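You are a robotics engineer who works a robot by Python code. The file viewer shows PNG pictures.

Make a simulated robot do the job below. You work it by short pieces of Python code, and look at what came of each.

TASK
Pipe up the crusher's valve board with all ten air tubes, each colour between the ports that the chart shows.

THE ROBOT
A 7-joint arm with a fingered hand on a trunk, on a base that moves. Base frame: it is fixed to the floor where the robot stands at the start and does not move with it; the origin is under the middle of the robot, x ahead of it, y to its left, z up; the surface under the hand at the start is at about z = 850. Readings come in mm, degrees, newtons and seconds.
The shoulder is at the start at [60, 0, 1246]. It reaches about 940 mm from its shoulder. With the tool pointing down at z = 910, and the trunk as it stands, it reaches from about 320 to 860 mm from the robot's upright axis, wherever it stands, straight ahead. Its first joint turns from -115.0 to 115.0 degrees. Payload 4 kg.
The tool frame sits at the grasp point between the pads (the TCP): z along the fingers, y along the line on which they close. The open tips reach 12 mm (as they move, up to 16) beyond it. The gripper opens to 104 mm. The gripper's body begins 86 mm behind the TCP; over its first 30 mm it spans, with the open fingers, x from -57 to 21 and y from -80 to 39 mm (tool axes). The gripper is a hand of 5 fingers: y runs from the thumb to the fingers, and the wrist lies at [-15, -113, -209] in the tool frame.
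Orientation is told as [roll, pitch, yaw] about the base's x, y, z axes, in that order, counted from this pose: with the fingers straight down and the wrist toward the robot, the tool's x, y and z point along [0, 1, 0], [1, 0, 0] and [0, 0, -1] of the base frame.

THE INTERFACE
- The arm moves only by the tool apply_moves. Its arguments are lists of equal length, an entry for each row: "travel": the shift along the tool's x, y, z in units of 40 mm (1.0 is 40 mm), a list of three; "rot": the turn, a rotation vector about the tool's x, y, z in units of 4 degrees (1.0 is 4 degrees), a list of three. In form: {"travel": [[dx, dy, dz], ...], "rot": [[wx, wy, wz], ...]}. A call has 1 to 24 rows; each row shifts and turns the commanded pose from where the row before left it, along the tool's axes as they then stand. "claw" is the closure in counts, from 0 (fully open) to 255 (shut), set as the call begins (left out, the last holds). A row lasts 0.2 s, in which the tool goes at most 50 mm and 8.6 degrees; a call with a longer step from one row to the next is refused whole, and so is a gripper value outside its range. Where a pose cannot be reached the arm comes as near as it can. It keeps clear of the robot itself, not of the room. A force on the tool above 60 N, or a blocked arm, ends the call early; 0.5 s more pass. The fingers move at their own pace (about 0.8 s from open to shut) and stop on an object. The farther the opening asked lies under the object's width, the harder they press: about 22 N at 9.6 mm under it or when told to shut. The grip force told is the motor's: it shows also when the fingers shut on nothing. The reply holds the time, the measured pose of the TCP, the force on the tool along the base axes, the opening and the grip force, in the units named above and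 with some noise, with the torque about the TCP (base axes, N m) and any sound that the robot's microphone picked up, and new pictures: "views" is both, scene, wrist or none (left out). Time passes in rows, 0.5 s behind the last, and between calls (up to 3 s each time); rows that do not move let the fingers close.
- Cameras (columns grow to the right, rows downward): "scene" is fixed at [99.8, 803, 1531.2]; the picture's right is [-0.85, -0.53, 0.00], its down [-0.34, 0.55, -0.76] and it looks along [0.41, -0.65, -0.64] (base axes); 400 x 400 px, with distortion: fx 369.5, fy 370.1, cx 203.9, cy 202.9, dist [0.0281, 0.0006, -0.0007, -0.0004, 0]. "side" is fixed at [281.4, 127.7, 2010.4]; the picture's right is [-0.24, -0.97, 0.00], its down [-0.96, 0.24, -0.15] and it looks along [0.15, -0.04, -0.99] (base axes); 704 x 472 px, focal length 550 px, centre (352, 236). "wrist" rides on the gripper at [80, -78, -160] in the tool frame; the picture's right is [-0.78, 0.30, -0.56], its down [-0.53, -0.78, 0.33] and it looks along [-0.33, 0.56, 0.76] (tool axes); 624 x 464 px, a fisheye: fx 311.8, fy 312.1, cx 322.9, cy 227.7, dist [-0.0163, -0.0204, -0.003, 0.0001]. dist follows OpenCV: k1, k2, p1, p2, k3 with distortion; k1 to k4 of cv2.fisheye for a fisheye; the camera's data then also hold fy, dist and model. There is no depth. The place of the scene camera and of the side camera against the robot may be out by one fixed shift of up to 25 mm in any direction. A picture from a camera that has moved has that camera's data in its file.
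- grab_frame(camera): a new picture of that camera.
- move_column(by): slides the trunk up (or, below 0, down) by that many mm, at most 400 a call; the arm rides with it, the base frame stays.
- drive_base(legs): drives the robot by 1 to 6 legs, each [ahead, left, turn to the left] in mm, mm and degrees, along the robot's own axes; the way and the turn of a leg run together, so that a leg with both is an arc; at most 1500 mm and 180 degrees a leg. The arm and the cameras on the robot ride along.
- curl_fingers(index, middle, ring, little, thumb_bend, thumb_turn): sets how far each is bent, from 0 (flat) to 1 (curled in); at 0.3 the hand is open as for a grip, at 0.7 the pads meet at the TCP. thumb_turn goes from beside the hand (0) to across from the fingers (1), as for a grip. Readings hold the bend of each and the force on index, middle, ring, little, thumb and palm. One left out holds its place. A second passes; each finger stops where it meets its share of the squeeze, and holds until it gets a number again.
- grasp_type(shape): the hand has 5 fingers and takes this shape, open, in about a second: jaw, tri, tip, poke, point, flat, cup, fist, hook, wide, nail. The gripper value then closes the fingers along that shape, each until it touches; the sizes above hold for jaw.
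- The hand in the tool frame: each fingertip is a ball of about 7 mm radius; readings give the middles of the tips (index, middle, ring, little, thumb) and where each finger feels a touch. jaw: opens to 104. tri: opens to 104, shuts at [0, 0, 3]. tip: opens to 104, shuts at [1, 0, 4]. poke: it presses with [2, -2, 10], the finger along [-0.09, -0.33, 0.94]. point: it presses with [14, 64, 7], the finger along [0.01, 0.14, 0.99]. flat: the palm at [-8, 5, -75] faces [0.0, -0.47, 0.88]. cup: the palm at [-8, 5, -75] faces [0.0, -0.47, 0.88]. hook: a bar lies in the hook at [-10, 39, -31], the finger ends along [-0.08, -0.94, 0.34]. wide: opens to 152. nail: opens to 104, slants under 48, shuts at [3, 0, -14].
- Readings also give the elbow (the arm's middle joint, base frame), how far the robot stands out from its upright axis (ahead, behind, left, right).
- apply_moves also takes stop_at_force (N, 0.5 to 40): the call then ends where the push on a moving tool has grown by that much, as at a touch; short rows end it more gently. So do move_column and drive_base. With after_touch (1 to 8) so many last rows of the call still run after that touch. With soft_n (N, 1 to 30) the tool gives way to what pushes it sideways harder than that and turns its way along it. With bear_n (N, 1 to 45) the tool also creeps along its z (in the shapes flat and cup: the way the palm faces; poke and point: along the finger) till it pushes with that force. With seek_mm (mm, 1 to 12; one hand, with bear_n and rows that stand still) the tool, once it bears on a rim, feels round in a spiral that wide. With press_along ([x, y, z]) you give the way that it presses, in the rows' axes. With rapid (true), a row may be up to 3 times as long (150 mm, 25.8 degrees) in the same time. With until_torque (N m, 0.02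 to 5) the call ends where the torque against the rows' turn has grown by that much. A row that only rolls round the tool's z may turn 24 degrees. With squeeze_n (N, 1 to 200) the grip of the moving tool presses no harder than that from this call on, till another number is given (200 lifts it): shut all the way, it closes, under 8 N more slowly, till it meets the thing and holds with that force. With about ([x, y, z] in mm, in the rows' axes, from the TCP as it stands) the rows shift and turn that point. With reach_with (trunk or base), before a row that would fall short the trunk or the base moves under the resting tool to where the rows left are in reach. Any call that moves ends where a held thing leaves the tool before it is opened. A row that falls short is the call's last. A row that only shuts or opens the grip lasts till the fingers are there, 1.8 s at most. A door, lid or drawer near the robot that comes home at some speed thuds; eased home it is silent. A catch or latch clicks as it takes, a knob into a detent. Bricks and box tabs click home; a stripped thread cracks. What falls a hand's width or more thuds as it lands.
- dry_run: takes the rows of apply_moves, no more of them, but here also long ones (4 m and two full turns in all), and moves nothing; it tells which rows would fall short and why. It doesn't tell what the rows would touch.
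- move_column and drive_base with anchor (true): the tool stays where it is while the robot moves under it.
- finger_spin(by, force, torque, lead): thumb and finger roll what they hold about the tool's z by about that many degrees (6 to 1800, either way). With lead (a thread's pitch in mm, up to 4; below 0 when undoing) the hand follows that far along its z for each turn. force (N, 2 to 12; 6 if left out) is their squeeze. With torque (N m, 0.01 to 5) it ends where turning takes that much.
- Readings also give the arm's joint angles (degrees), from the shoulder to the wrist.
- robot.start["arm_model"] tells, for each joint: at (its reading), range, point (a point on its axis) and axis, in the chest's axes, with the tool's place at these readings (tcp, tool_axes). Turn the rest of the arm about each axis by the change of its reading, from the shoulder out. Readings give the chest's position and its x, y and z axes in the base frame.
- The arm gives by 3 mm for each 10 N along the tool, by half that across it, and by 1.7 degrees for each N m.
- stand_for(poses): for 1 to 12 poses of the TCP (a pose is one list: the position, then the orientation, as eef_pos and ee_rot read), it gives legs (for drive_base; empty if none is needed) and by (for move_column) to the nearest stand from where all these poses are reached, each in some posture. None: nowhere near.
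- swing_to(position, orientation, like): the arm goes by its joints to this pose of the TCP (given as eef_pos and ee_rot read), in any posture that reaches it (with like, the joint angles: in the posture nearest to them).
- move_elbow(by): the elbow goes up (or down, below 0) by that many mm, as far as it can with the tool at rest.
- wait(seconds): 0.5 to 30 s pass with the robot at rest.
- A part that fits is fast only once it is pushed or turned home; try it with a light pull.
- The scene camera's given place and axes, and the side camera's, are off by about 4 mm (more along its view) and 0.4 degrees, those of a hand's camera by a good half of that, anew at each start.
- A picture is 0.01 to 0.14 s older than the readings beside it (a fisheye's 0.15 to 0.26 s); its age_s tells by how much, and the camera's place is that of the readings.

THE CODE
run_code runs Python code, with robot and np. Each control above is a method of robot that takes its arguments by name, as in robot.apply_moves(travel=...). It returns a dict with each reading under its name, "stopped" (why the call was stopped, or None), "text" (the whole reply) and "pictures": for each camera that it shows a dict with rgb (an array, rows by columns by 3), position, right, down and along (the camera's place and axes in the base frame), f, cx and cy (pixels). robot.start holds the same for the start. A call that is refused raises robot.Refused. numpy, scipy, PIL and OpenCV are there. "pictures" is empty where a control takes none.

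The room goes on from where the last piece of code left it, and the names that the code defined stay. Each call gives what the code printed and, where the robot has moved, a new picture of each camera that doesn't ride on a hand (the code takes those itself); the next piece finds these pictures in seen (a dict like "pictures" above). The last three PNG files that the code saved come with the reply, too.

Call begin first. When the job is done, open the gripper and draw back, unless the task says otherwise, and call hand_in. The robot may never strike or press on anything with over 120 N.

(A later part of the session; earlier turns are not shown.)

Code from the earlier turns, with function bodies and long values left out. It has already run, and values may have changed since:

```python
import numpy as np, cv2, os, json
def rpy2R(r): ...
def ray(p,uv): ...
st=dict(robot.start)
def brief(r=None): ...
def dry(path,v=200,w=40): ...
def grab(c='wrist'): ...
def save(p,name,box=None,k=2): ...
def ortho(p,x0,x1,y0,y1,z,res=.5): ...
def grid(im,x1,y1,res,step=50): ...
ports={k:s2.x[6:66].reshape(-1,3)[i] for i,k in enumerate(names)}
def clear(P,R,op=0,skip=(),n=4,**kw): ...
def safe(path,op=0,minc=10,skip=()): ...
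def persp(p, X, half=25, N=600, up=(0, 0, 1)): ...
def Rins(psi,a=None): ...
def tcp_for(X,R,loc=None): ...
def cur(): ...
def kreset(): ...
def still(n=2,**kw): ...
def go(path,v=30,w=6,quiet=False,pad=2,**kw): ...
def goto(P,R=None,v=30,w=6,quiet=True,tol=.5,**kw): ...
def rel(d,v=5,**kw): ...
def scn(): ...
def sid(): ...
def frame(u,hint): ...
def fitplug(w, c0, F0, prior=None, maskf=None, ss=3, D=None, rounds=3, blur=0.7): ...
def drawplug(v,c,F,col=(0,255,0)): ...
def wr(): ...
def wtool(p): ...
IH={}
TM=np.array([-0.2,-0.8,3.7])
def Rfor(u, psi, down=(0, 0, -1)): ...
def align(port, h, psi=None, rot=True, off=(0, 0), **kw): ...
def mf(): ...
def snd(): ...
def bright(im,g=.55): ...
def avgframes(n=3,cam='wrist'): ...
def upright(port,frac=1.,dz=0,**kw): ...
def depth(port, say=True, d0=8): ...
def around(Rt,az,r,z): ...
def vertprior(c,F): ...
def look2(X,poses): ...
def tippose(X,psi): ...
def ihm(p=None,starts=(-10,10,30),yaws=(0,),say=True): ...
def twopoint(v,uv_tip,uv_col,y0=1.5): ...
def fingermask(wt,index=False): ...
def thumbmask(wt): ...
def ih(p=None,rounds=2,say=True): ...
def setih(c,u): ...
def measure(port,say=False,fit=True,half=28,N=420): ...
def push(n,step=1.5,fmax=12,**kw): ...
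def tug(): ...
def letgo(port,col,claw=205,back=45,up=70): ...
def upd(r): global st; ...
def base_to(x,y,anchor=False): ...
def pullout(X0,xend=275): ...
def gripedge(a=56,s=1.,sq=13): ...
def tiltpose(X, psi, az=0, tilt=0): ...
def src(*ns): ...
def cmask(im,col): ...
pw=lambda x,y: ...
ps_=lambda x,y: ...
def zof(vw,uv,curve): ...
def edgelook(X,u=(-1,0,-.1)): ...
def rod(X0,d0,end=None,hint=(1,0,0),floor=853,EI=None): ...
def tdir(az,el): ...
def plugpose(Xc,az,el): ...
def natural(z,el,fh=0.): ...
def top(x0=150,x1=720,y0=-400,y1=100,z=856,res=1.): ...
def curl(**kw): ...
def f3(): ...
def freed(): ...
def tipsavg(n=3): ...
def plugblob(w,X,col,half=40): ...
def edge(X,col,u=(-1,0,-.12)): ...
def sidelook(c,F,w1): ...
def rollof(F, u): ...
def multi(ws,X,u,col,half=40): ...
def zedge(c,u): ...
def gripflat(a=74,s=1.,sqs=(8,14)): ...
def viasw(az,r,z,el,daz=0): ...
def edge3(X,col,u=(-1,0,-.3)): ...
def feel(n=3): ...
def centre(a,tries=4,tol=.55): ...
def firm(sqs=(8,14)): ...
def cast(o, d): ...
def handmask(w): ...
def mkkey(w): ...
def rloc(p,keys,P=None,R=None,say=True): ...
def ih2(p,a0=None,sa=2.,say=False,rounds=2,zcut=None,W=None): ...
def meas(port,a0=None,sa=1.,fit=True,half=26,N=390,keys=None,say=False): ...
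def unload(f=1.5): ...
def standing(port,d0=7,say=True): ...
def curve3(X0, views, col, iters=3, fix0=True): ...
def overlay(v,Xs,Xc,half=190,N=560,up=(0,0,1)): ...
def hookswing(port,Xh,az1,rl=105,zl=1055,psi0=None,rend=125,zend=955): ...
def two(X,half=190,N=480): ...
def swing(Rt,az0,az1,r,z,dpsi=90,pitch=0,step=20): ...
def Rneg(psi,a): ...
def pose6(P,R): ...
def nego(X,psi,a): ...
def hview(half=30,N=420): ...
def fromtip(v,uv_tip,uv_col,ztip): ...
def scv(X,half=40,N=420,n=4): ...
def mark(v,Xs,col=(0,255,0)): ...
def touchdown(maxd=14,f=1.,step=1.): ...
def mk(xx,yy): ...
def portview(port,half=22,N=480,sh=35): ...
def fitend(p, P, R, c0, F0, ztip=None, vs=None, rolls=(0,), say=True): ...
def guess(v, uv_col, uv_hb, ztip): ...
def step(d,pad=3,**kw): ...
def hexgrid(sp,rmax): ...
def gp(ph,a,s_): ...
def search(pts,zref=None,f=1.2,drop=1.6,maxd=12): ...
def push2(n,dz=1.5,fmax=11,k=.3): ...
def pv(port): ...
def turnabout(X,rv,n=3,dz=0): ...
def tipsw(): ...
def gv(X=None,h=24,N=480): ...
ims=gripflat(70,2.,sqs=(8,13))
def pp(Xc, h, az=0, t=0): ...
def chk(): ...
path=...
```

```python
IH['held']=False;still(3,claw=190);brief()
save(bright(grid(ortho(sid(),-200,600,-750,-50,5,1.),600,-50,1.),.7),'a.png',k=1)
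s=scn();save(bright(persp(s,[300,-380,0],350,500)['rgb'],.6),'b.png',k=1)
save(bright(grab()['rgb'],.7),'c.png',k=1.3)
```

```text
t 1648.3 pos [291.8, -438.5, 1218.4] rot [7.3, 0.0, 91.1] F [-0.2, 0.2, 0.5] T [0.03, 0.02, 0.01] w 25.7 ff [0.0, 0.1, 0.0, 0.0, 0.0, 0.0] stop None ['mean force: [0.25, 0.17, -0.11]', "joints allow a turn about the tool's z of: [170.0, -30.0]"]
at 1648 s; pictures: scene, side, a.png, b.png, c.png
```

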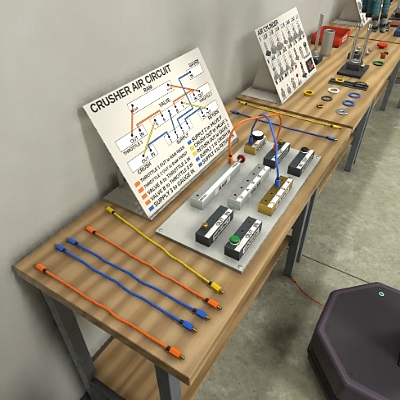

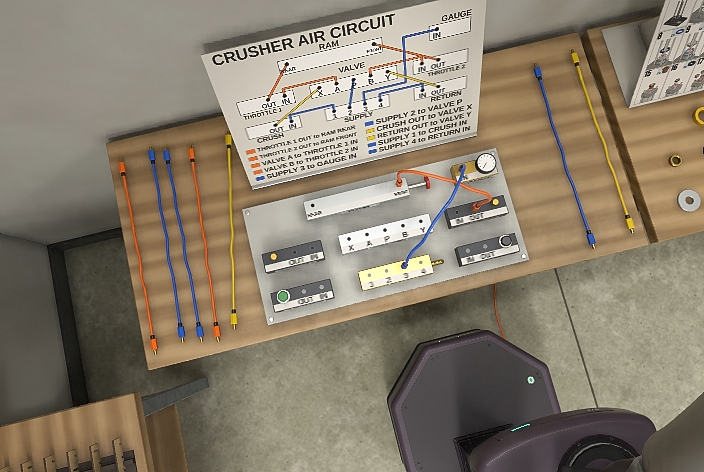

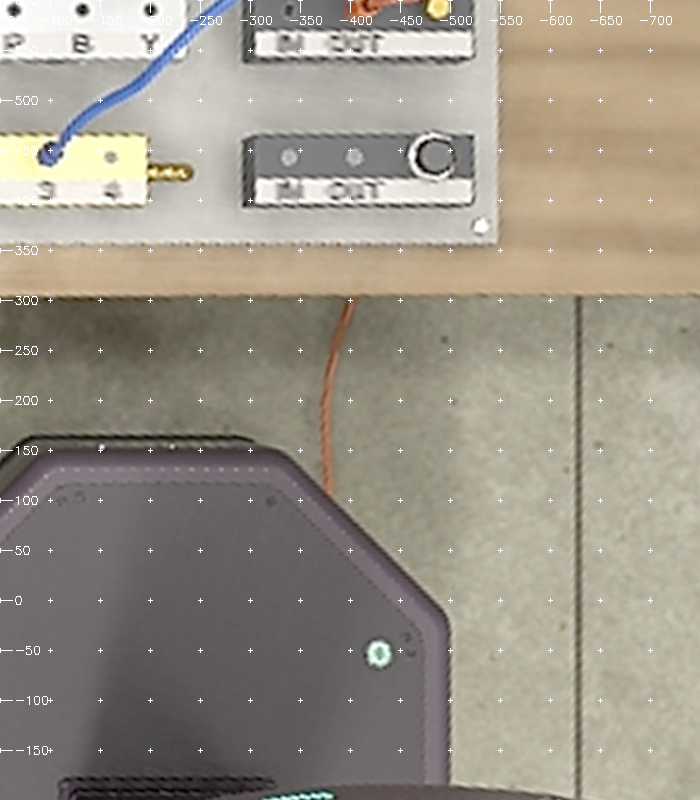

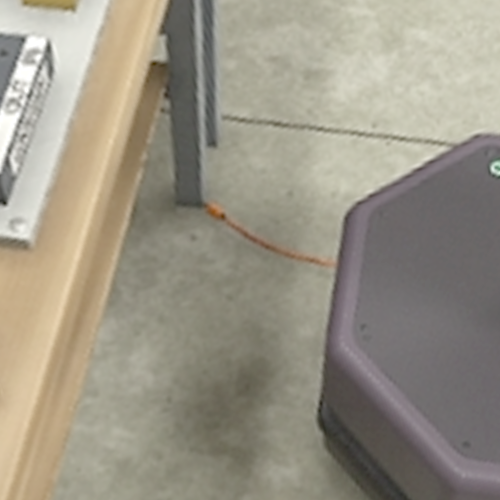

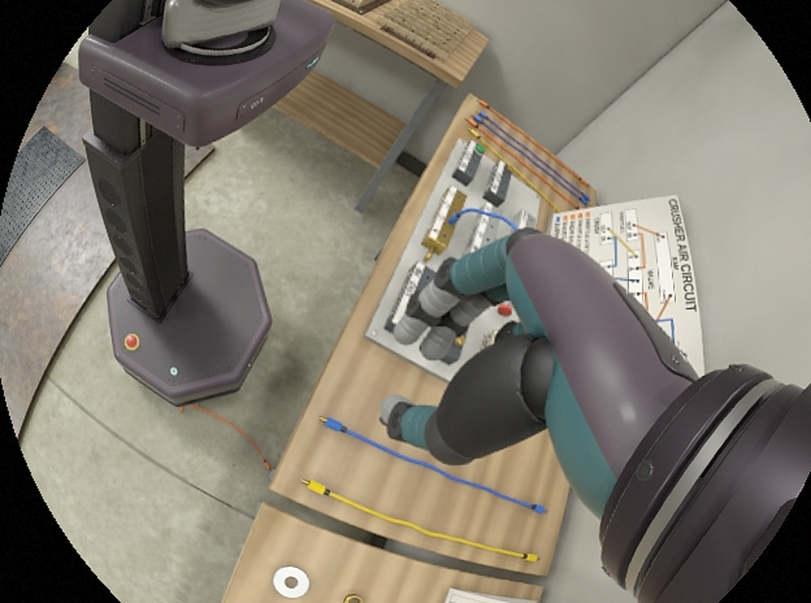

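```python
base_to(-90,-60);base_to(-140,110)
print(st['trunk travel left (down, up)'],st['stands out'])
s=avgframes(3,'side')
save(bright(grid(ortho(s,-200,350,-650,-150,5,.7),350,-150,.7),.7),'a.png',k=1)
s=avgframes(3,'scene');save(bright(persp(s,[200,-400,0],260,600)['rgb'],.6),'b.png',k=1)
```

```text
base [-92.5, -60.9, -0.2] [288.3, -325.1, 1219.0]
base [-140.7, 111.9, -0.1] [242.2, -151.7, 1219.2]
[-823.0, 167.0] [481.0, 276.0, 276.0, 443.0]
at 1653 s; pictures: scene, side, a.png, b.png
```

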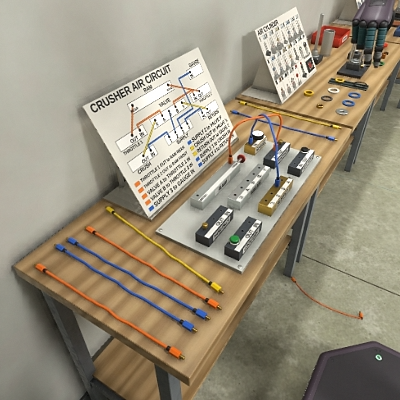

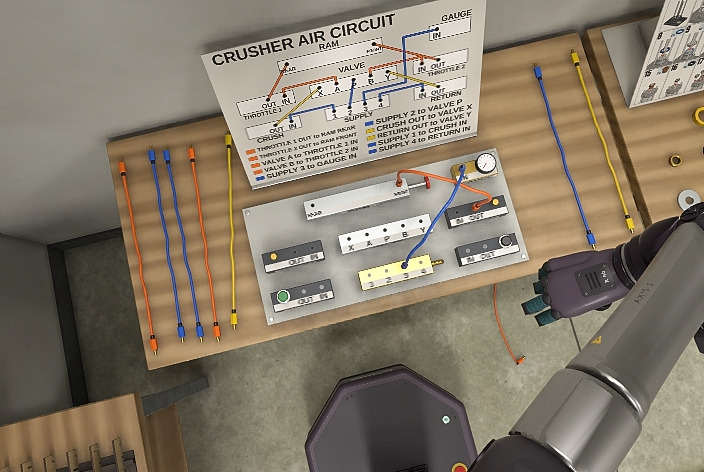

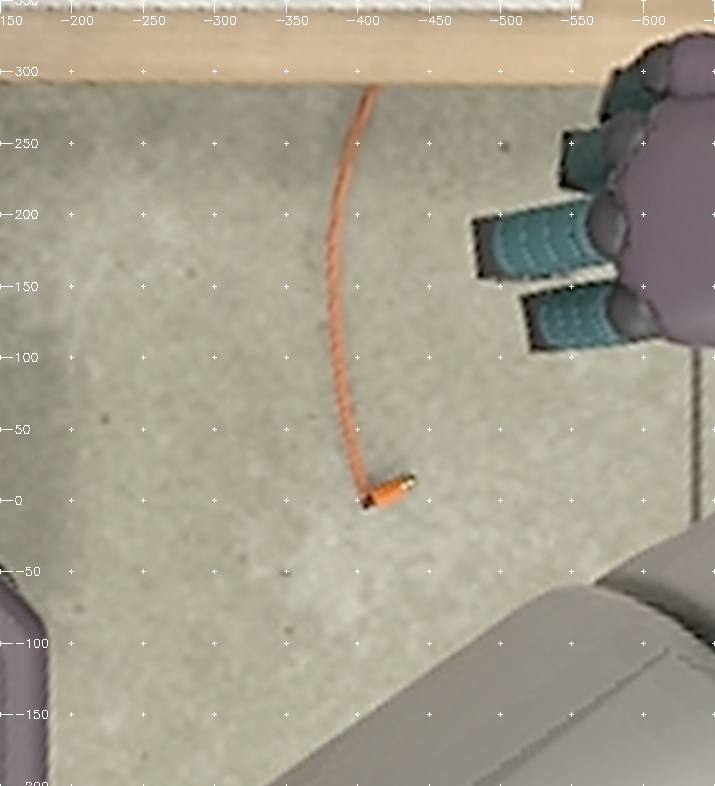

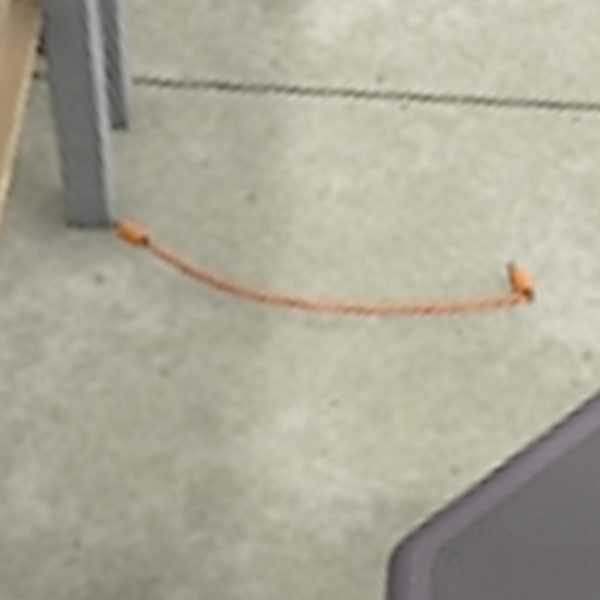

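```python
path=[(np.array([150,-300,1150.]),rpy2R([0,0,55])),(np.array([10,-400,1000.]),rpy2R([0,0,20]))]
if safe(path,op=12): go(path,quiet=True)
base_to(-140,30,anchor=True);brief();print(st['joint angles'],st['elbow'],st['stands out'],st['trunk travel left (down, up)'])
upd(robot.grasp_type(shape='nail'));still(3,claw=190);print(st['text'][-700:])
```

```text
base [-140.1, 27.6, 0.0] [10.3, -400.2, 999.0]
t 1659.2 pos [10.3, -400.2, 999.0] rot [0.2, 0.0, 20.3] F [-0.3, 0.8, 0.6] T [-0.01, 0.0, -0.01] w 25.7 ff [0.0, 0.0, 0.0, 0.0, 0.0, 0.0] stop None ['mean force: [0.11, 0.34, 0.0]', "joints allow a turn about the tool's z of: [310.0, -240.0]"]
[62.7, 57.0, -42.2, 92.1, -111.8, -82.2, 27.3] [55.5, -230.7, 1429.5] [276.0, 276.0, 276.0, 547.0] [-822.0, 168.0]
, 0.0]
wrist_torque: [-0.01, -0.01, 0.01]
gripper_width: 26.9
gripper_force: 0.0
shape: nail
bend: [0.71, 0.93, 0.95, 0.97, 0.5, 1.0]
finger forces: [0.1, 0.0, 0.0, 0.0, 0.1, 0.0]
fingertips: [[1.8, 19.5, -13.7], [-8.9, -2.7, -48.2], [-25.3, -6.2, -55.8], [-36.3, -9.9, -62.0], [1.8, -21.1, -14.3]]
joint angles: [62.7, 57.0, -42.2, 92.1, -111.8, -82.2, 27.3]
elbow: [55.5, -230.7, 1429.5]
joints allow a turn about the tool's z of: [310.0, -240.0]
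trunk travel left (down, up): [-822.0, 168.0]
robot x, y, heading: [-140.1, 27.6, 0.0]
stands out: [276.0, 276.0, 276.0, 547.0]
chest position: [-139.1, 29.1, 1243.3]
chest axes: [[1.0, 0.0019, -0.0004], [-0.0019, 1.0, 0.0012], [0.0004, -0.0012, 1.0]]
at 1662 s; pictures: scene, side
```

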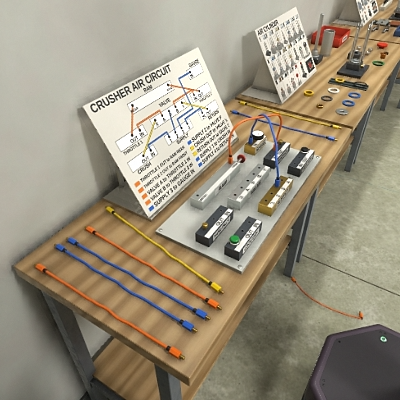

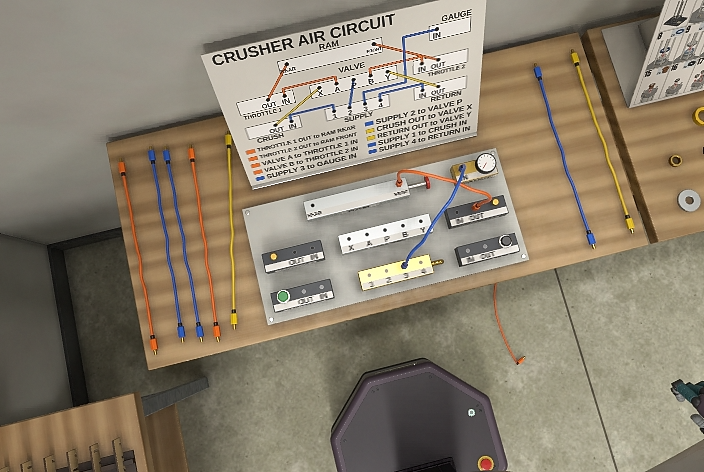

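```python
upd(robot.move_column(by=-400));kreset();brief()
if not st['stopped']:
    upd(robot.move_column(by=-370));kreset();brief()
print(st['trunk travel left (down, up)'],st['elbow'])
still(2);w=wr();save(bright(w['rgb'],.8),'a.png',k=1.3)
print(dry([(np.array([8,-420,60.]),rpy2R([0,0,20])),(np.array([8,-420,-8.]),rpy2R([0,0,20]))]))
```

```text
t 1667.7 pos [8.3, -400.1, 600.4] rot [0.2, 0.0, 20.3] F [-0.2, 0.7, -0.3] T [0.01, -0.01, 0.02] w 26.9 ff [0.0, 0.0, 0.0, 0.0, 0.1, 0.0] stop None []
t 1672.9 pos [8.7, -399.3, 231.0] rot [0.2, 0.0, 20.3] F [-0.1, 0.3, -0.4] T [-0.01, 0.0, 0.0] w 26.9 ff [0.0, 0.0, 0.0, 0.0, 0.0, 0.0] stop None []
[-52.0, 938.0] [57.2, -229.9, 665.0]
every row is in reach
fingertips at the last pose, as now bent (base frame): [[28.0, -412.0, 4.0], [10.0, -430.0, 38.0], [12.0, -446.0, 46.0], [14.0, -458.0, 52.0], [-11.0, -426.0, 5.0]]
at 1674 s; pictures: scene, side, a.png
```

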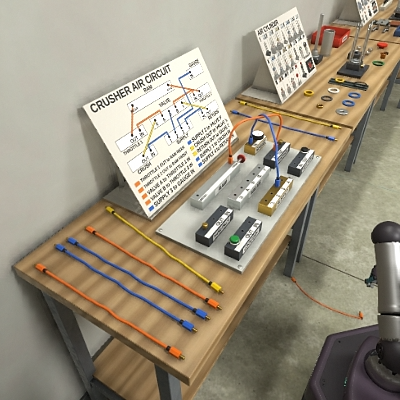

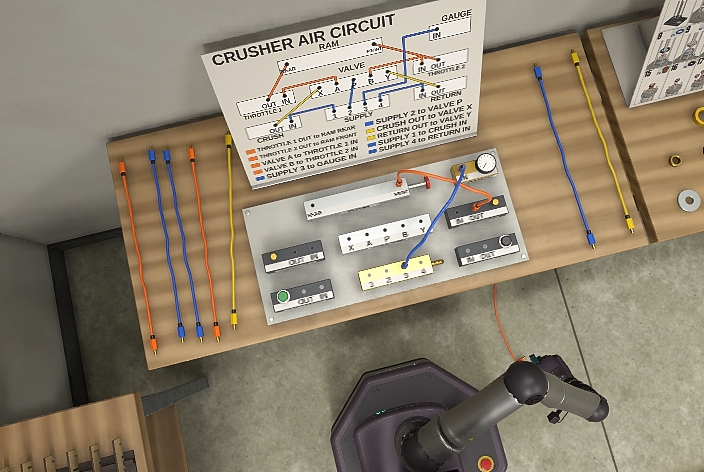

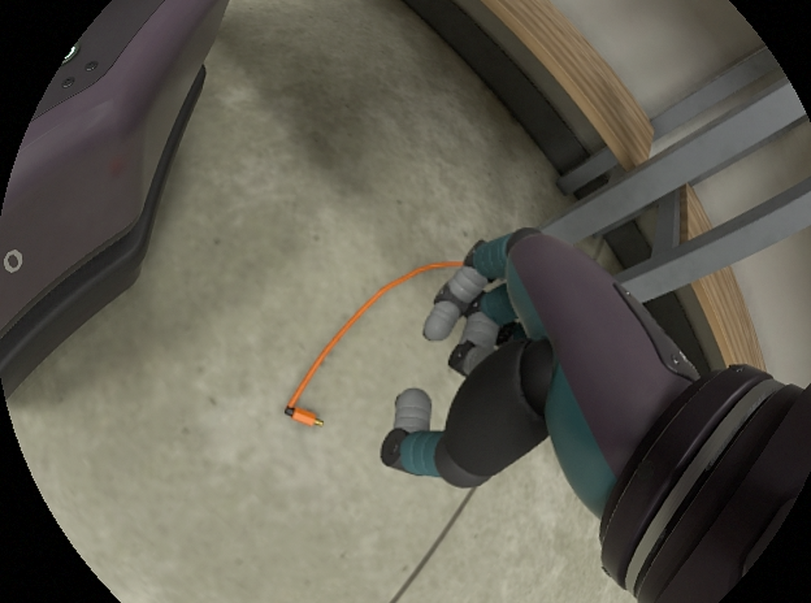

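```python
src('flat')
def onz(w,uv,z):
    d=ray(w,uv)[0];return w['position']+d*(z-w['position'][2])/d[2]
X=onz(w,np.array([304,416])/1.3,6);print(X,onz(w,np.array([320,423])/1.3,6))
R=rpy2R([0,0,20]);goto(np.array([X[0]+8,X[1]-25,45.]),R,v=20);w=wr()
fl=lambda c,F:np.array([(c[2]-6)/.2,F[2,2]/.01])
c,F,e=fitplug(w,X,frame([.35,-.94,0],[0,0,1]),prior=fl,rounds=4);print(c,F[:,2],e)
save(np.hstack([bright(drawplug(persp(w,c,40,464),c,F),.8),bright(w['rgb'],.8)]),'a.png',k=1)
```

```text
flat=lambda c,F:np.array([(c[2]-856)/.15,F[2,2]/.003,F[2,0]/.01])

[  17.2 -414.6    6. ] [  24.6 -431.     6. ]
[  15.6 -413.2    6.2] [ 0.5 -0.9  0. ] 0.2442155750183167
at 1677 s; pictures: scene, side, a.png
```

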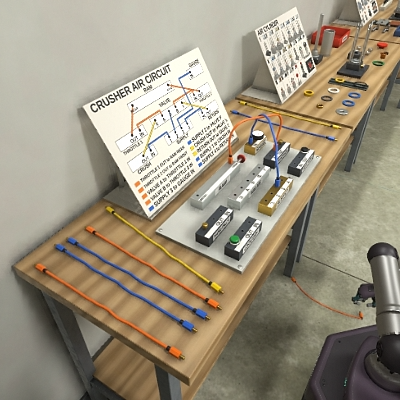

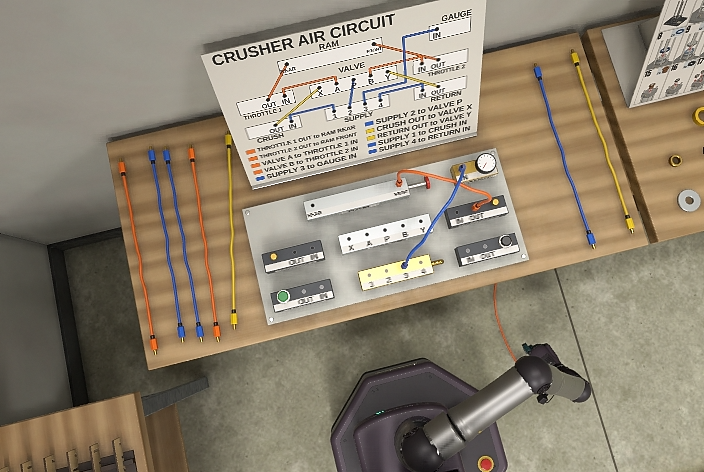

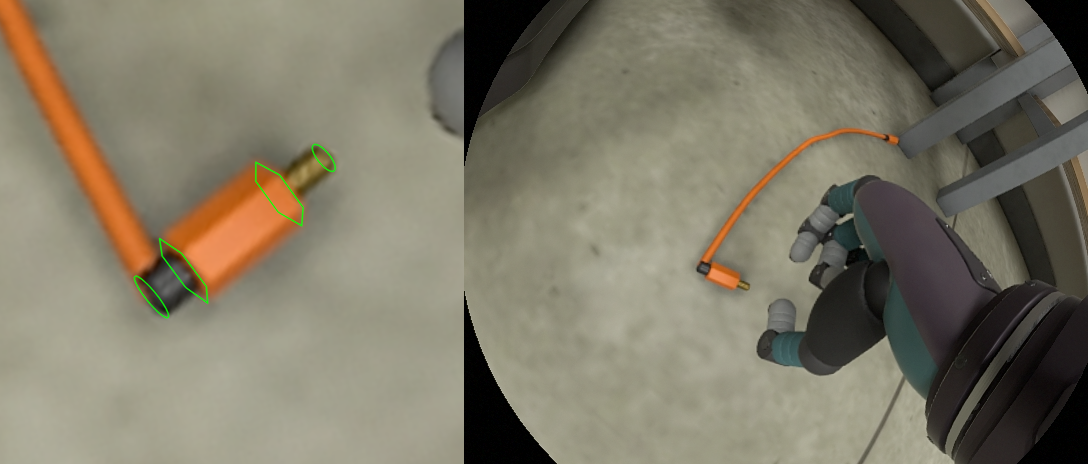

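```python
def nailpick(c,u,zs=0,s=2.,psi=None,sq=5):
    u=np.array([u[0],u[1],0.]);u/=np.linalg.norm(u);ps=np.degrees(np.arctan2(u[1],u[0]))+90
    if psi is not None: ps=psi+(ps-psi+90)%180-90
    R=rpy2R([0,0,ps]);NM=np.array([1.8,-.8,-14.])
    X=np.array([c[0],c[1],zs])-u*s
    goto(tcp_for(X+[0,0,35],R,NM),R,v=10);still(2,claw=194);goto(tcp_for(X+[0,0,17],R,NM),R,v=5,tol=.4)
    im=[bright(persp(wr(),c,35,330)['rgb'],.8)]
    r=rel([0,0,-12],v=1,stop_at_force=3,quiet=True,pad=0);print('tips z',(cur()[0]+R@NM)[2]-zs)
    still(3,bear_n=3);still(8,claw=255,squeeze_n=sq,bear_n=3);f3();im.append(bright(persp(wr(),c,35,330)['rgb'],.8))
    rel([0,0,24],v=8,quiet=True);f3();im.append(bright(persp(wr(),c+[0,0,24],35,330)['rgb'],.8))
    return im
ims=nailpick(c,F[:,2],psi=20);save(np.hstack(ims),'a.png',k=1.2)
```

```text
t 1686.3 pos [15.8, -412.5, -7.0] rot [-0.3, -0.4, 27.4] F [-0.4, 0.7, 2.3] T [0.01, 0.0, 0.0] w 24.3 ff [1.3, 0.1, 0.0, 0.0, 0.0, 0.0] stop stopped in row 12: the force on the tool changed by as much as was asked; the commanded pose now lies on the row's line, as far along as the tool got ['touch: [[5.9, 14.5, -6.8], -, -, -, -]', "joints allow a turn about the tool's z of: [310.0, -230.0]", "stopped in row 12: the force on the tool changed by as much as was asked; the commanded pose now lies on the row's line, as far along as the tool got"]
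tips z 7.0
bend [0.75, 0.99, 0.5] ff [8.7, 0.0, 9.2] tips [[3.6, 7.7, -14.2], [-8.1, -2.4, -55.9], [3.4, -14.1, -14.6]] ['touch: [[4.4, 6.0, -13.7], -, -, -, [2.7, -8.2, -12.1]]'] F [0.0, -0.4, 2.9]
bend [0.75, 0.99, 0.5] ff [7.0, 0.0, 6.8] tips [[3.6, 7.7, -14.2], [-7.5, -1.9, -56.5], [3.2, -14.9, -13.6]] ['touch: [[3.8, 4.2, -13.9], -, -, -, [3.0, -8.8, -12.7]]'] F [0.3, 0.3, 0.1]
at 1691 s; pictures: scene, side, a.png
```

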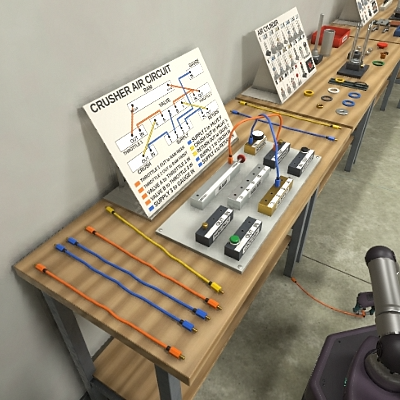

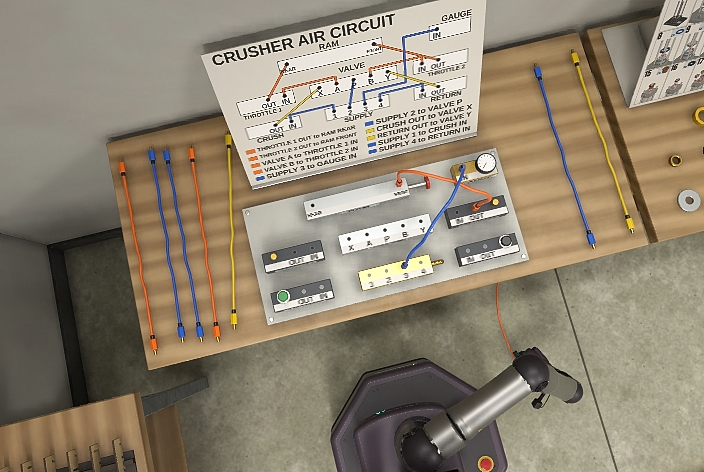

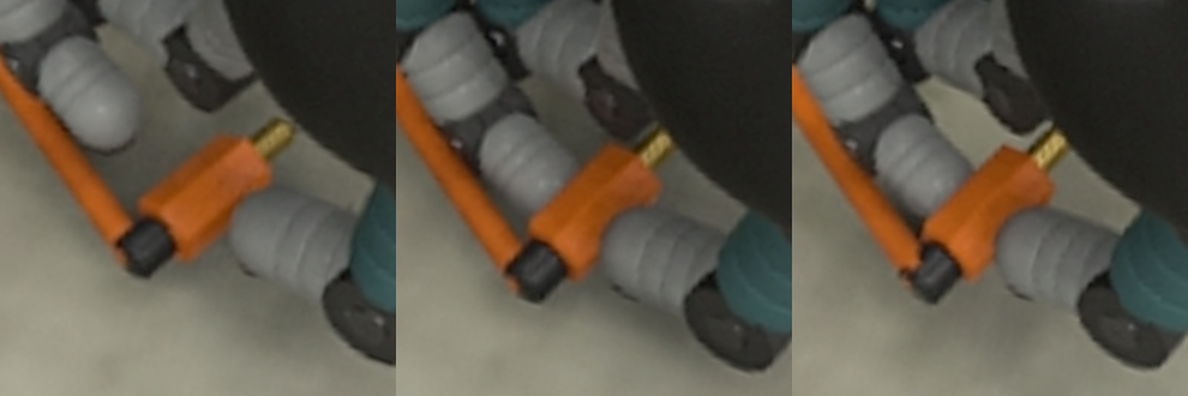

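```python
def nv(h=30,N=300):
    wt=wtool(grab());return bright(persp(wt,[2,-2,-10],h,N,up=(0,0,-1))['rgb'],.8)
ims=[nv()]
p_,R_=cur();go([(p_+[25,0,110],R_)],v=8,quiet=True);f3();ims.append(nv())
if not st['stopped']:
    upd(robot.move_column(by=130,stop_at_force=10));kreset();f3();ims.append(nv());print(st['stopped'])
if not st['stopped']:
    upd(robot.move_column(by=150,stop_at_force=10));kreset();f3();ims.append(nv());brief()
save(np.hstack(ims),'a.png',k=1);save(bright(grab()['rgb'],.8),'b.png',k=1)
```

```text
bend [0.75, 0.99, 0.5] ff [7.0, 0.0, 7.0] tips [[3.6, 7.7, -14.2], [-7.5, -1.9, -56.5], [3.2, -14.9, -13.6]] ['touch: [[3.6, 4.2, -14.9], -, -, -, [3.2, -8.9, -13.2]]'] F [-0.2, 0.2, 0.2]
bend [0.75, 0.99, 0.5] ff [6.9, 0.1, 6.9] tips [[3.6, 7.7, -14.2], [-7.5, -1.9, -56.5], [3.1, -13.8, -13.9]] ['touch: [[4.0, 4.1, -15.6], -, -, -, [3.1, -9.4, -13.3]]'] F [0.0, -0.4, 0.1]
None
bend [0.75, 0.99, 0.5] ff [6.9, 0.0, 6.9] tips [[3.6, 7.7, -14.2], [-7.5, -1.9, -56.5], [3.3, -15.0, -14.0]] ['touch: [[4.7, 4.5, -15.5], -, -, -, [2.7, -9.1, -13.5]]'] F [0.5, -0.2, 0.2]
t 1713.0 pos [41.2, -413.0, 404.3] rot [-0.5, -0.3, 27.3] F [0.5, -0.2, 0.2] T [0.06, 0.01, 0.01] w 6.5 ff [6.9, 0.0, 0.0, 0.0, 6.9, 0.0] stop None ['touch: [[4.7, 4.5, -15.5], -, -, -, [2.7, -9.1, -13.5]]']
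at 1713 s; pictures: scene, side, a.png, b.png
```

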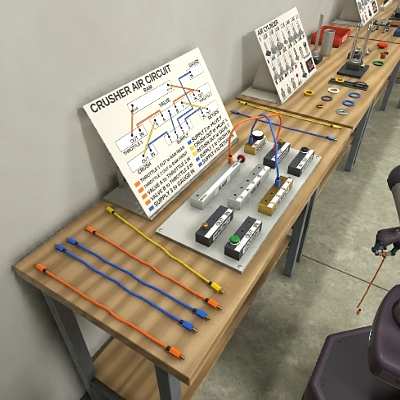

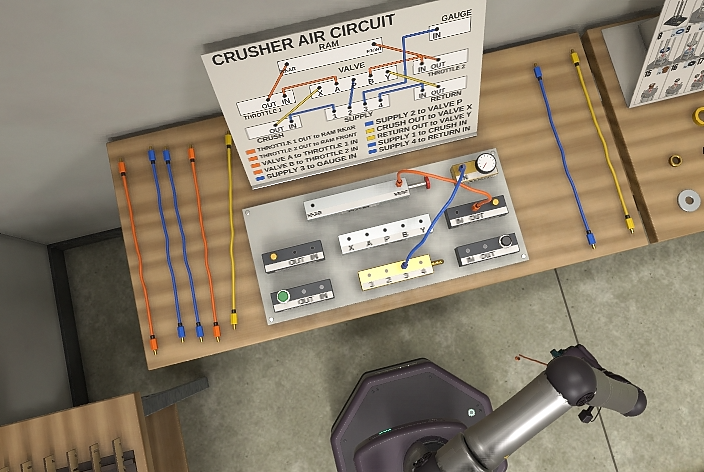

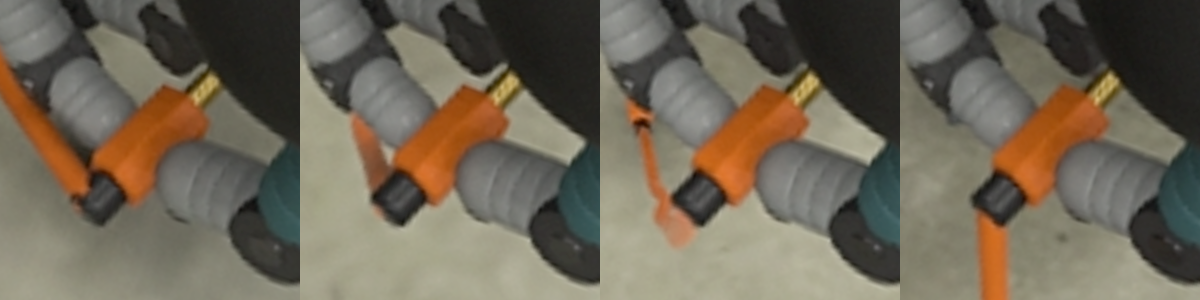

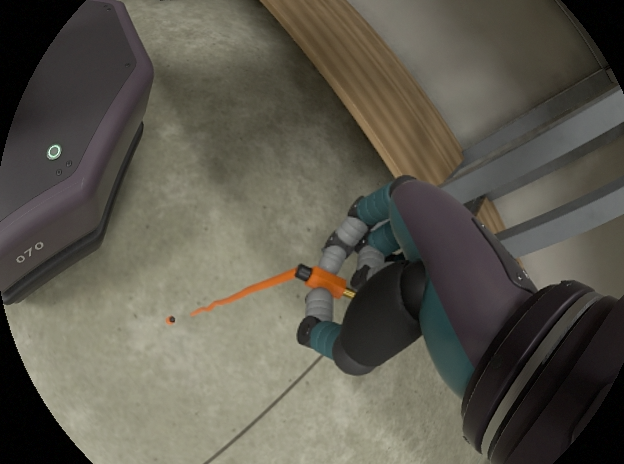

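```python
ims=[];ws=[]
for i in range(4):
    still(2);ims.append(bright(persp(scn(),[40,-400,210],230,400)['rgb'][:,100:300],.8));ws.append(bright(persp(wr(),[35,-395,60],110,300)['rgb'],.8))
f3();save(np.hstack(ims),'a.png',k=1.3);save(np.hstack(ws),'b.png',k=1)
```

```text
bend [0.75, 0.99, 0.5] ff [6.8, 0.0, 6.8] tips [[3.6, 7.7, -14.2], [-7.5, -1.9, -56.5], [3.1, -14.3, -14.3]] ['touch: [[3.5, 4.1, -15.3], -, -, -, [2.4, -9.5, -13.3]]'] F [-1.0, -0.5, -0.6]
at 1720 s; pictures: scene, side, a.png, b.png
```

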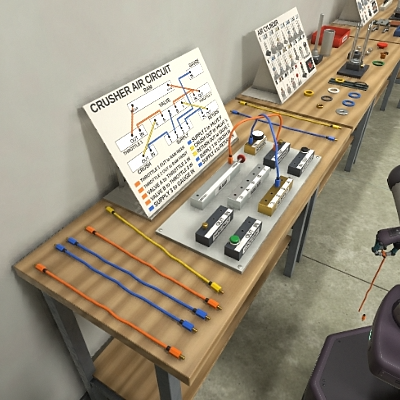

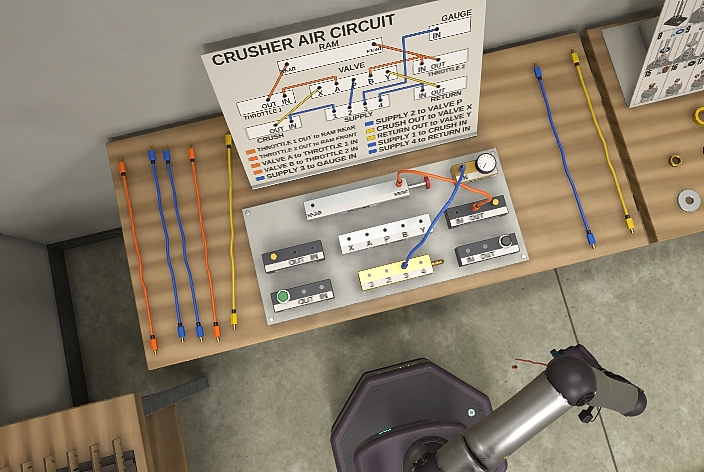

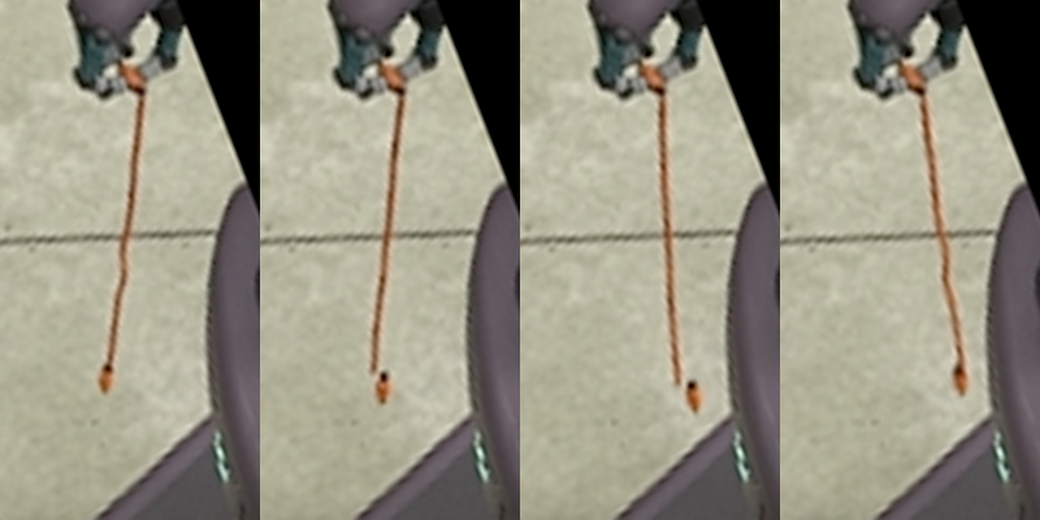

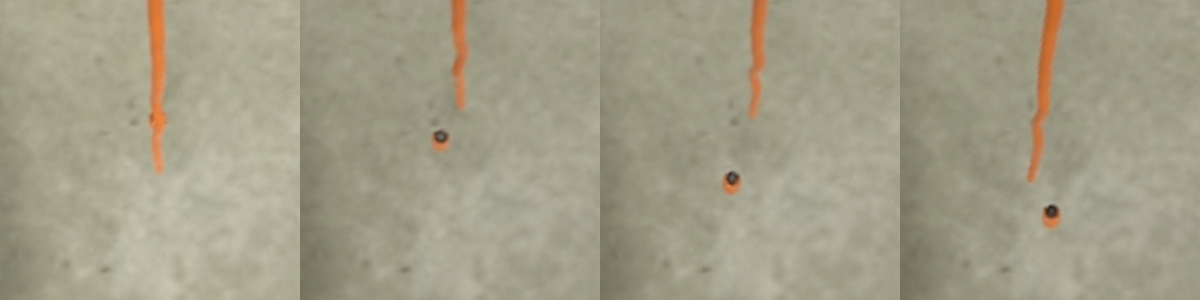

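```python
for by in (330,310):
    upd(robot.move_column(by=by,stop_at_force=10));kreset();brief()
    if st['stopped']: break
print(st['trunk travel left (down, up)'],st['joint angles']);save(nv(),'a.png',k=1)
NM=np.array([3.4,-3,-14.])
Rl=rpy2R([0,0,-90])
print(dry([(np.array([150,-440,1270.]),rpy2R([0,0,-30])),(np.array([300,-445,1270.]),Rl),(np.array([500,-445,1270.]),Rl),(np.array([600,-445,1260.]),Rl)]))
```

```text
t 1744.5 pos [42.0, -413.9, 735.0] rot [-0.5, -0.3, 27.3] F [-0.6, 0.1, -0.3] T [-0.01, 0.02, -0.01] w 6.5 ff [6.8, 0.0, 0.0, 0.0, 6.6, 0.0] stop None ['touch: [[5.3, 3.9, -14.5], -, -, -, [3.0, -9.0, -13.1]]']
t 1764.4 pos [41.6, -414.1, 1045.0] rot [-0.5, -0.3, 27.3] F [-0.2, -0.4, -0.1] T [0.03, 0.01, 0.01] w 6.5 ff [6.8, 0.0, 0.1, 0.0, 6.6, 0.0] stop None ['touch: [[4.1, 4.3, -15.4], -, -, -, [2.9, -8.8, -12.2]]']
[-974.0, 16.0] [63.0, 71.7, -37.1, 82.3, -106.4, -78.3, 22.0]
would fall short: row 4, 5, 6 (row 4: joint 7 at its end (1 is at the shoulder); short by 15.0 mm and 6.0 degrees; no clear posture reaches the last pose from here; it does with the base 200.0 mm ahead and 0.0 to the left; with reach_with the robot looks for a place from which the rows are in reach)
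fingertips at the last pose, as now bent (base frame): [[605.0, -454.0, 1272.0], [593.0, -444.0, 1315.0], [576.0, -440.0, 1322.0], [565.0, -440.0, 1327.0], [604.0, -432.0, 1272.0]]
at 1765 s; pictures: scene, side, a.png
```

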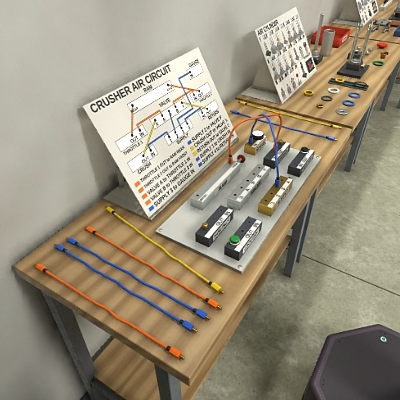

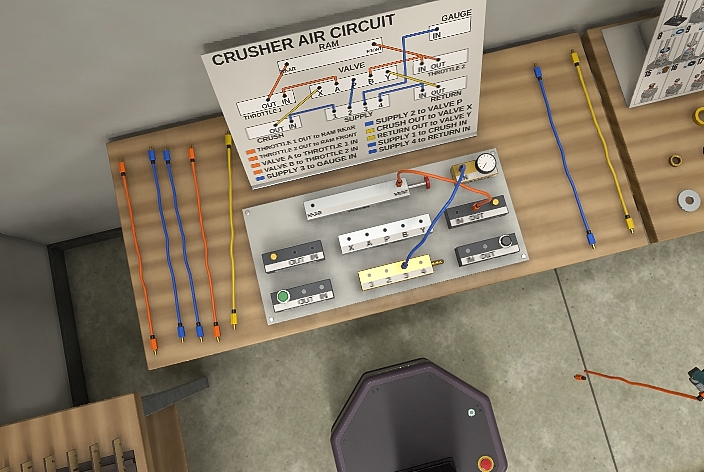

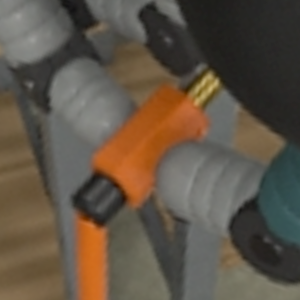

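```python
Rl=rpy2R([0,0,-50])
path=[(np.array([70,-400,1180.]),rpy2R([0,0,10])),(np.array([150,-370,1275.]),rpy2R([0,0,-20])),(np.array([330,-335,1275.]),Rl)]
if safe(path,op=5):
    go(path,v=8,w=2,quiet=True);f3()
    if not st['stopped']:
        base_to(-30,-100,anchor=True);f3()
print(st['joint angles'])
print(dry([(np.array([590,-330,1270.]),Rl),(np.array([585,-330,1200.]),Rl),(np.array([480,-330,1040.]),Rl),(np.array([280,-330,870.]),Rl)]))
save(np.hstack([nv(N=400),persp(scn(),[400,-330,1050],260,400)['rgb']]),'a.png',k=1)
```

```text
bend [0.75, 0.99, 0.5] ff [6.6, 0.0, 6.6] tips [[3.6, 7.7, -14.2], [-7.5, -1.9, -56.5], [3.1, -14.3, -14.3]] ['touch: [[3.2, 3.8, -15.2], -, -, -, [3.7, -8.7, -13.0]]'] F [0.6, 0.2, -1.1]
base [-31.7, -94.5, -0.2] [329.7, -334.2, 1272.9]
bend [0.75, 0.99, 0.5] ff [7.5, 0.0, 7.5] tips [[3.3, 8.0, -13.8], [-7.5, -1.9, -56.5], [2.6, -15.2, -13.2]] ['touch: [[4.4, 2.9, -14.3], -, -, -, [2.6, -9.2, -13.1]]'] F [0.4, 0.4, 0.2]
[-33.7, 22.6, -79.6, 131.9, -111.5, -16.0, 129.5]
every row is in reach
fingertips at the last pose, as now bent (base frame): [[289.0, -333.0, 883.0], [274.0, -333.0, 927.0], [259.0, -342.0, 934.0], [249.0, -349.0, 939.0], [274.0, -316.0, 884.0]]
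at 1787 s; pictures: scene, side, a.png
```

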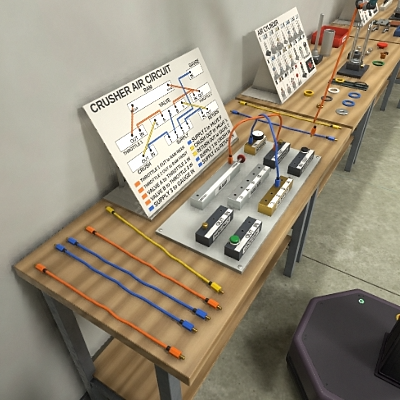

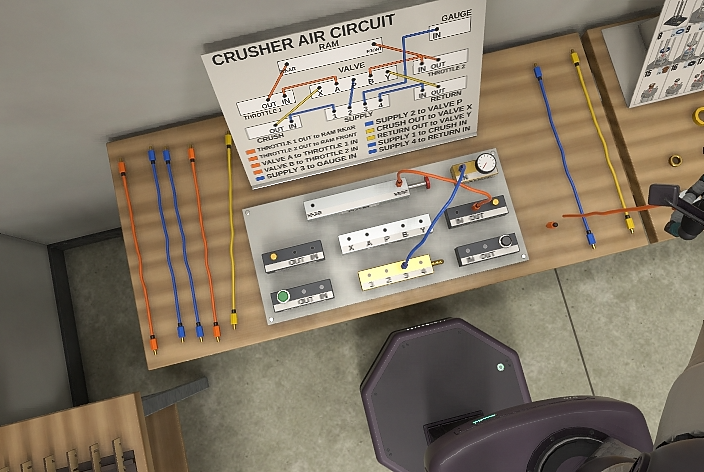

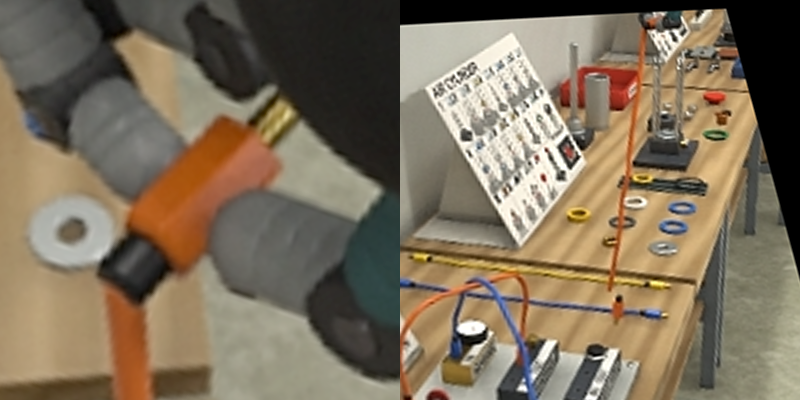

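```python
path=[(np.array([345,-332,1290.]),Rl),(np.array([590,-330,1290.]),Rl),(np.array([590,-330,1245.]),Rl),(np.array([555,-330,1190.]),Rl),(np.array([470,-330,1130.]),Rl),(np.array([370,-330,1020.]),Rl),(np.array([310,-330,920.]),Rl)]
if safe(path,op=5):
    go(path,v=8,w=2,quiet=True);f3()
save(np.hstack([nv(N=480),two([450,-330,900],220)]),'a.png',k=1)
```

```text
bend [0.75, 0.99, 0.5] ff [7.0, 0.0, 7.1] tips [[4.8, 7.9, -12.8], [-7.5, -1.9, -56.5], [3.0, -15.0, -13.8]] ['touch: [[3.8, 3.0, -14.2], -, -, -, [2.5, -8.5, -13.3]]'] F [-0.1, 0.1, -0.1]
at 1814 s; pictures: scene, side, a.png
```

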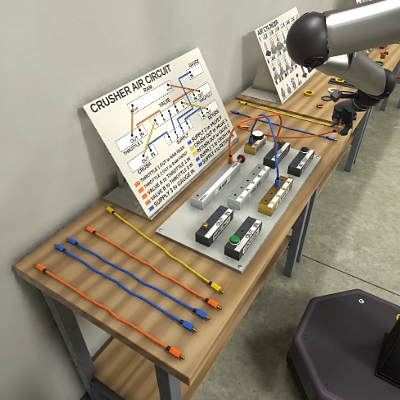

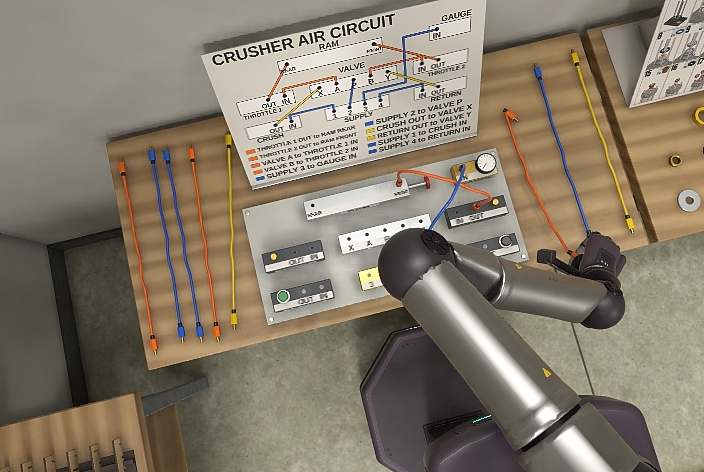

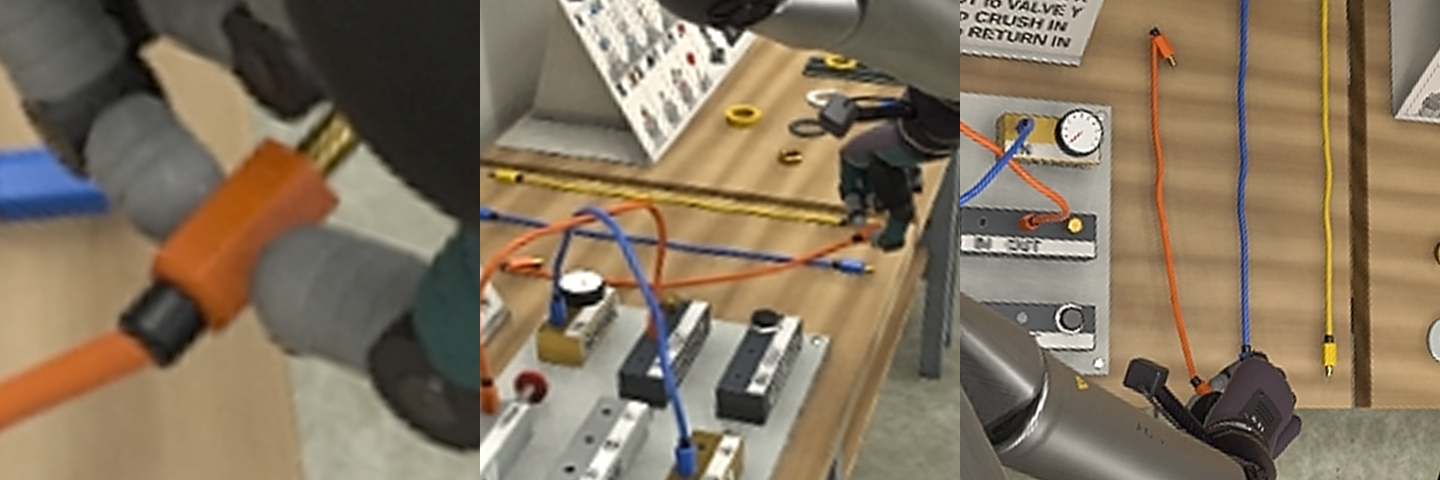

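```python
ims=[]
for ps,z in ((-70,890),(-35,880)):
    path=[(np.array([318,-330,z*1.]),rpy2R([0,0,ps]))]
    if safe(path,op=3): go(path,v=8,w=3,quiet=True);still(2)
    f3();w=wr();ims.append(bright(ortho(w,290,420,-395,-265,z+12,.3),.8))
save(np.hstack(ims),'a.png',k=1)
```

```text
bend [0.75, 0.99, 0.5] ff [7.2, 0.0, 7.2] tips [[4.8, 7.9, -12.8], [-7.5, -1.9, -56.5], [3.0, -15.0, -13.8]] ['touch: [[4.3, 3.1, -14.3], -, -, -, [3.2, -8.6, -13.1]]'] F [0.3, 0.0, 0.0]
bend [0.75, 0.99, 0.5] ff [7.0, 0.0, 7.1] tips [[4.8, 7.9, -12.8], [-7.5, -1.9, -56.5], [3.0, -15.0, -13.8]] ['touch: [[3.1, 2.9, -13.6], -, -, -, [3.3, -9.2, -12.9]]'] F [-0.5, 0.2, 0.6]
at 1819 s; pictures: scene, side, a.png
```

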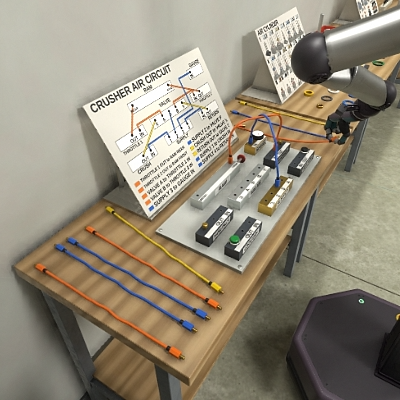

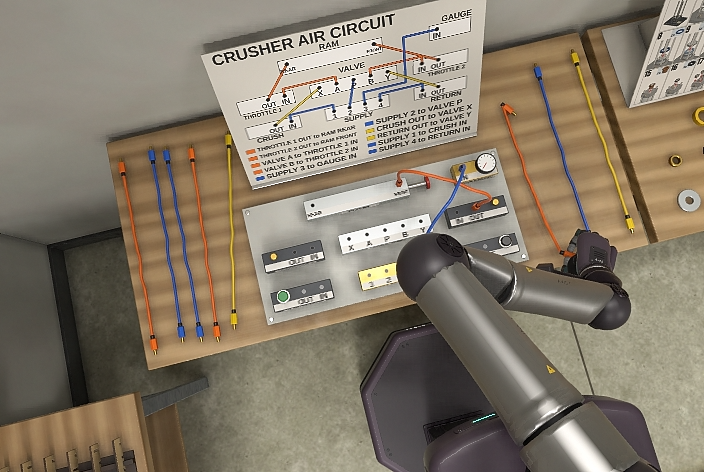

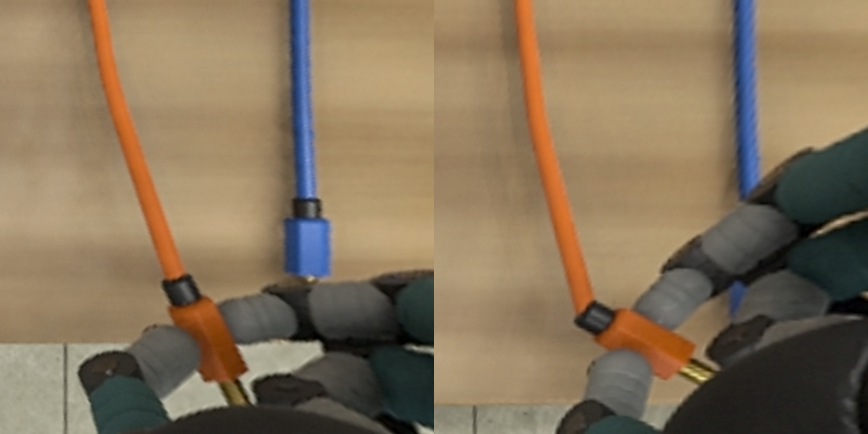

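```python
R=rpy2R([0,0,-70]);NM=np.array([3.4,-3,-14.])
path=[(tcp_for([300,-330,885],R,NM),R),(tcp_for([268,-330,866],R,NM),R),(tcp_for([266,-330,859],R,NM),R)]
print(dry(path)[:60]);go(path,v=6,w=3,quiet=True,stop_at_force=3);f3()
still(5,claw=175);ims=[nv(45,400)];rel([-3,0,60],v=12,quiet=True);still(3)
ims.append(bright(persp(wr(),[283,-325,838],45,400)['rgb'],.8));ims.append(bright(scv([283,-325,838],60,400)['rgb'],.8));save(np.hstack(ims),'a.png',k=1);print(st['joint angles'])
```

```text
every row is in reach
fingertips at the last pose, as now be
bend [0.75, 0.99, 0.5] ff [7.0, 0.0, 7.0] tips [[4.8, 7.9, -12.8], [-7.5, -1.9, -56.5], [3.0, -15.0, -13.8]] ['touch: [[4.6, 3.5, -14.0], -, -, -, [2.9, -9.7, -13.6]]'] F [0.8, 0.7, -0.6]
[-16.7, 101.8, -36.5, 118.5, 2.2, -39.9, 92.9]
at 1829 s; pictures: scene, side, a.png
```

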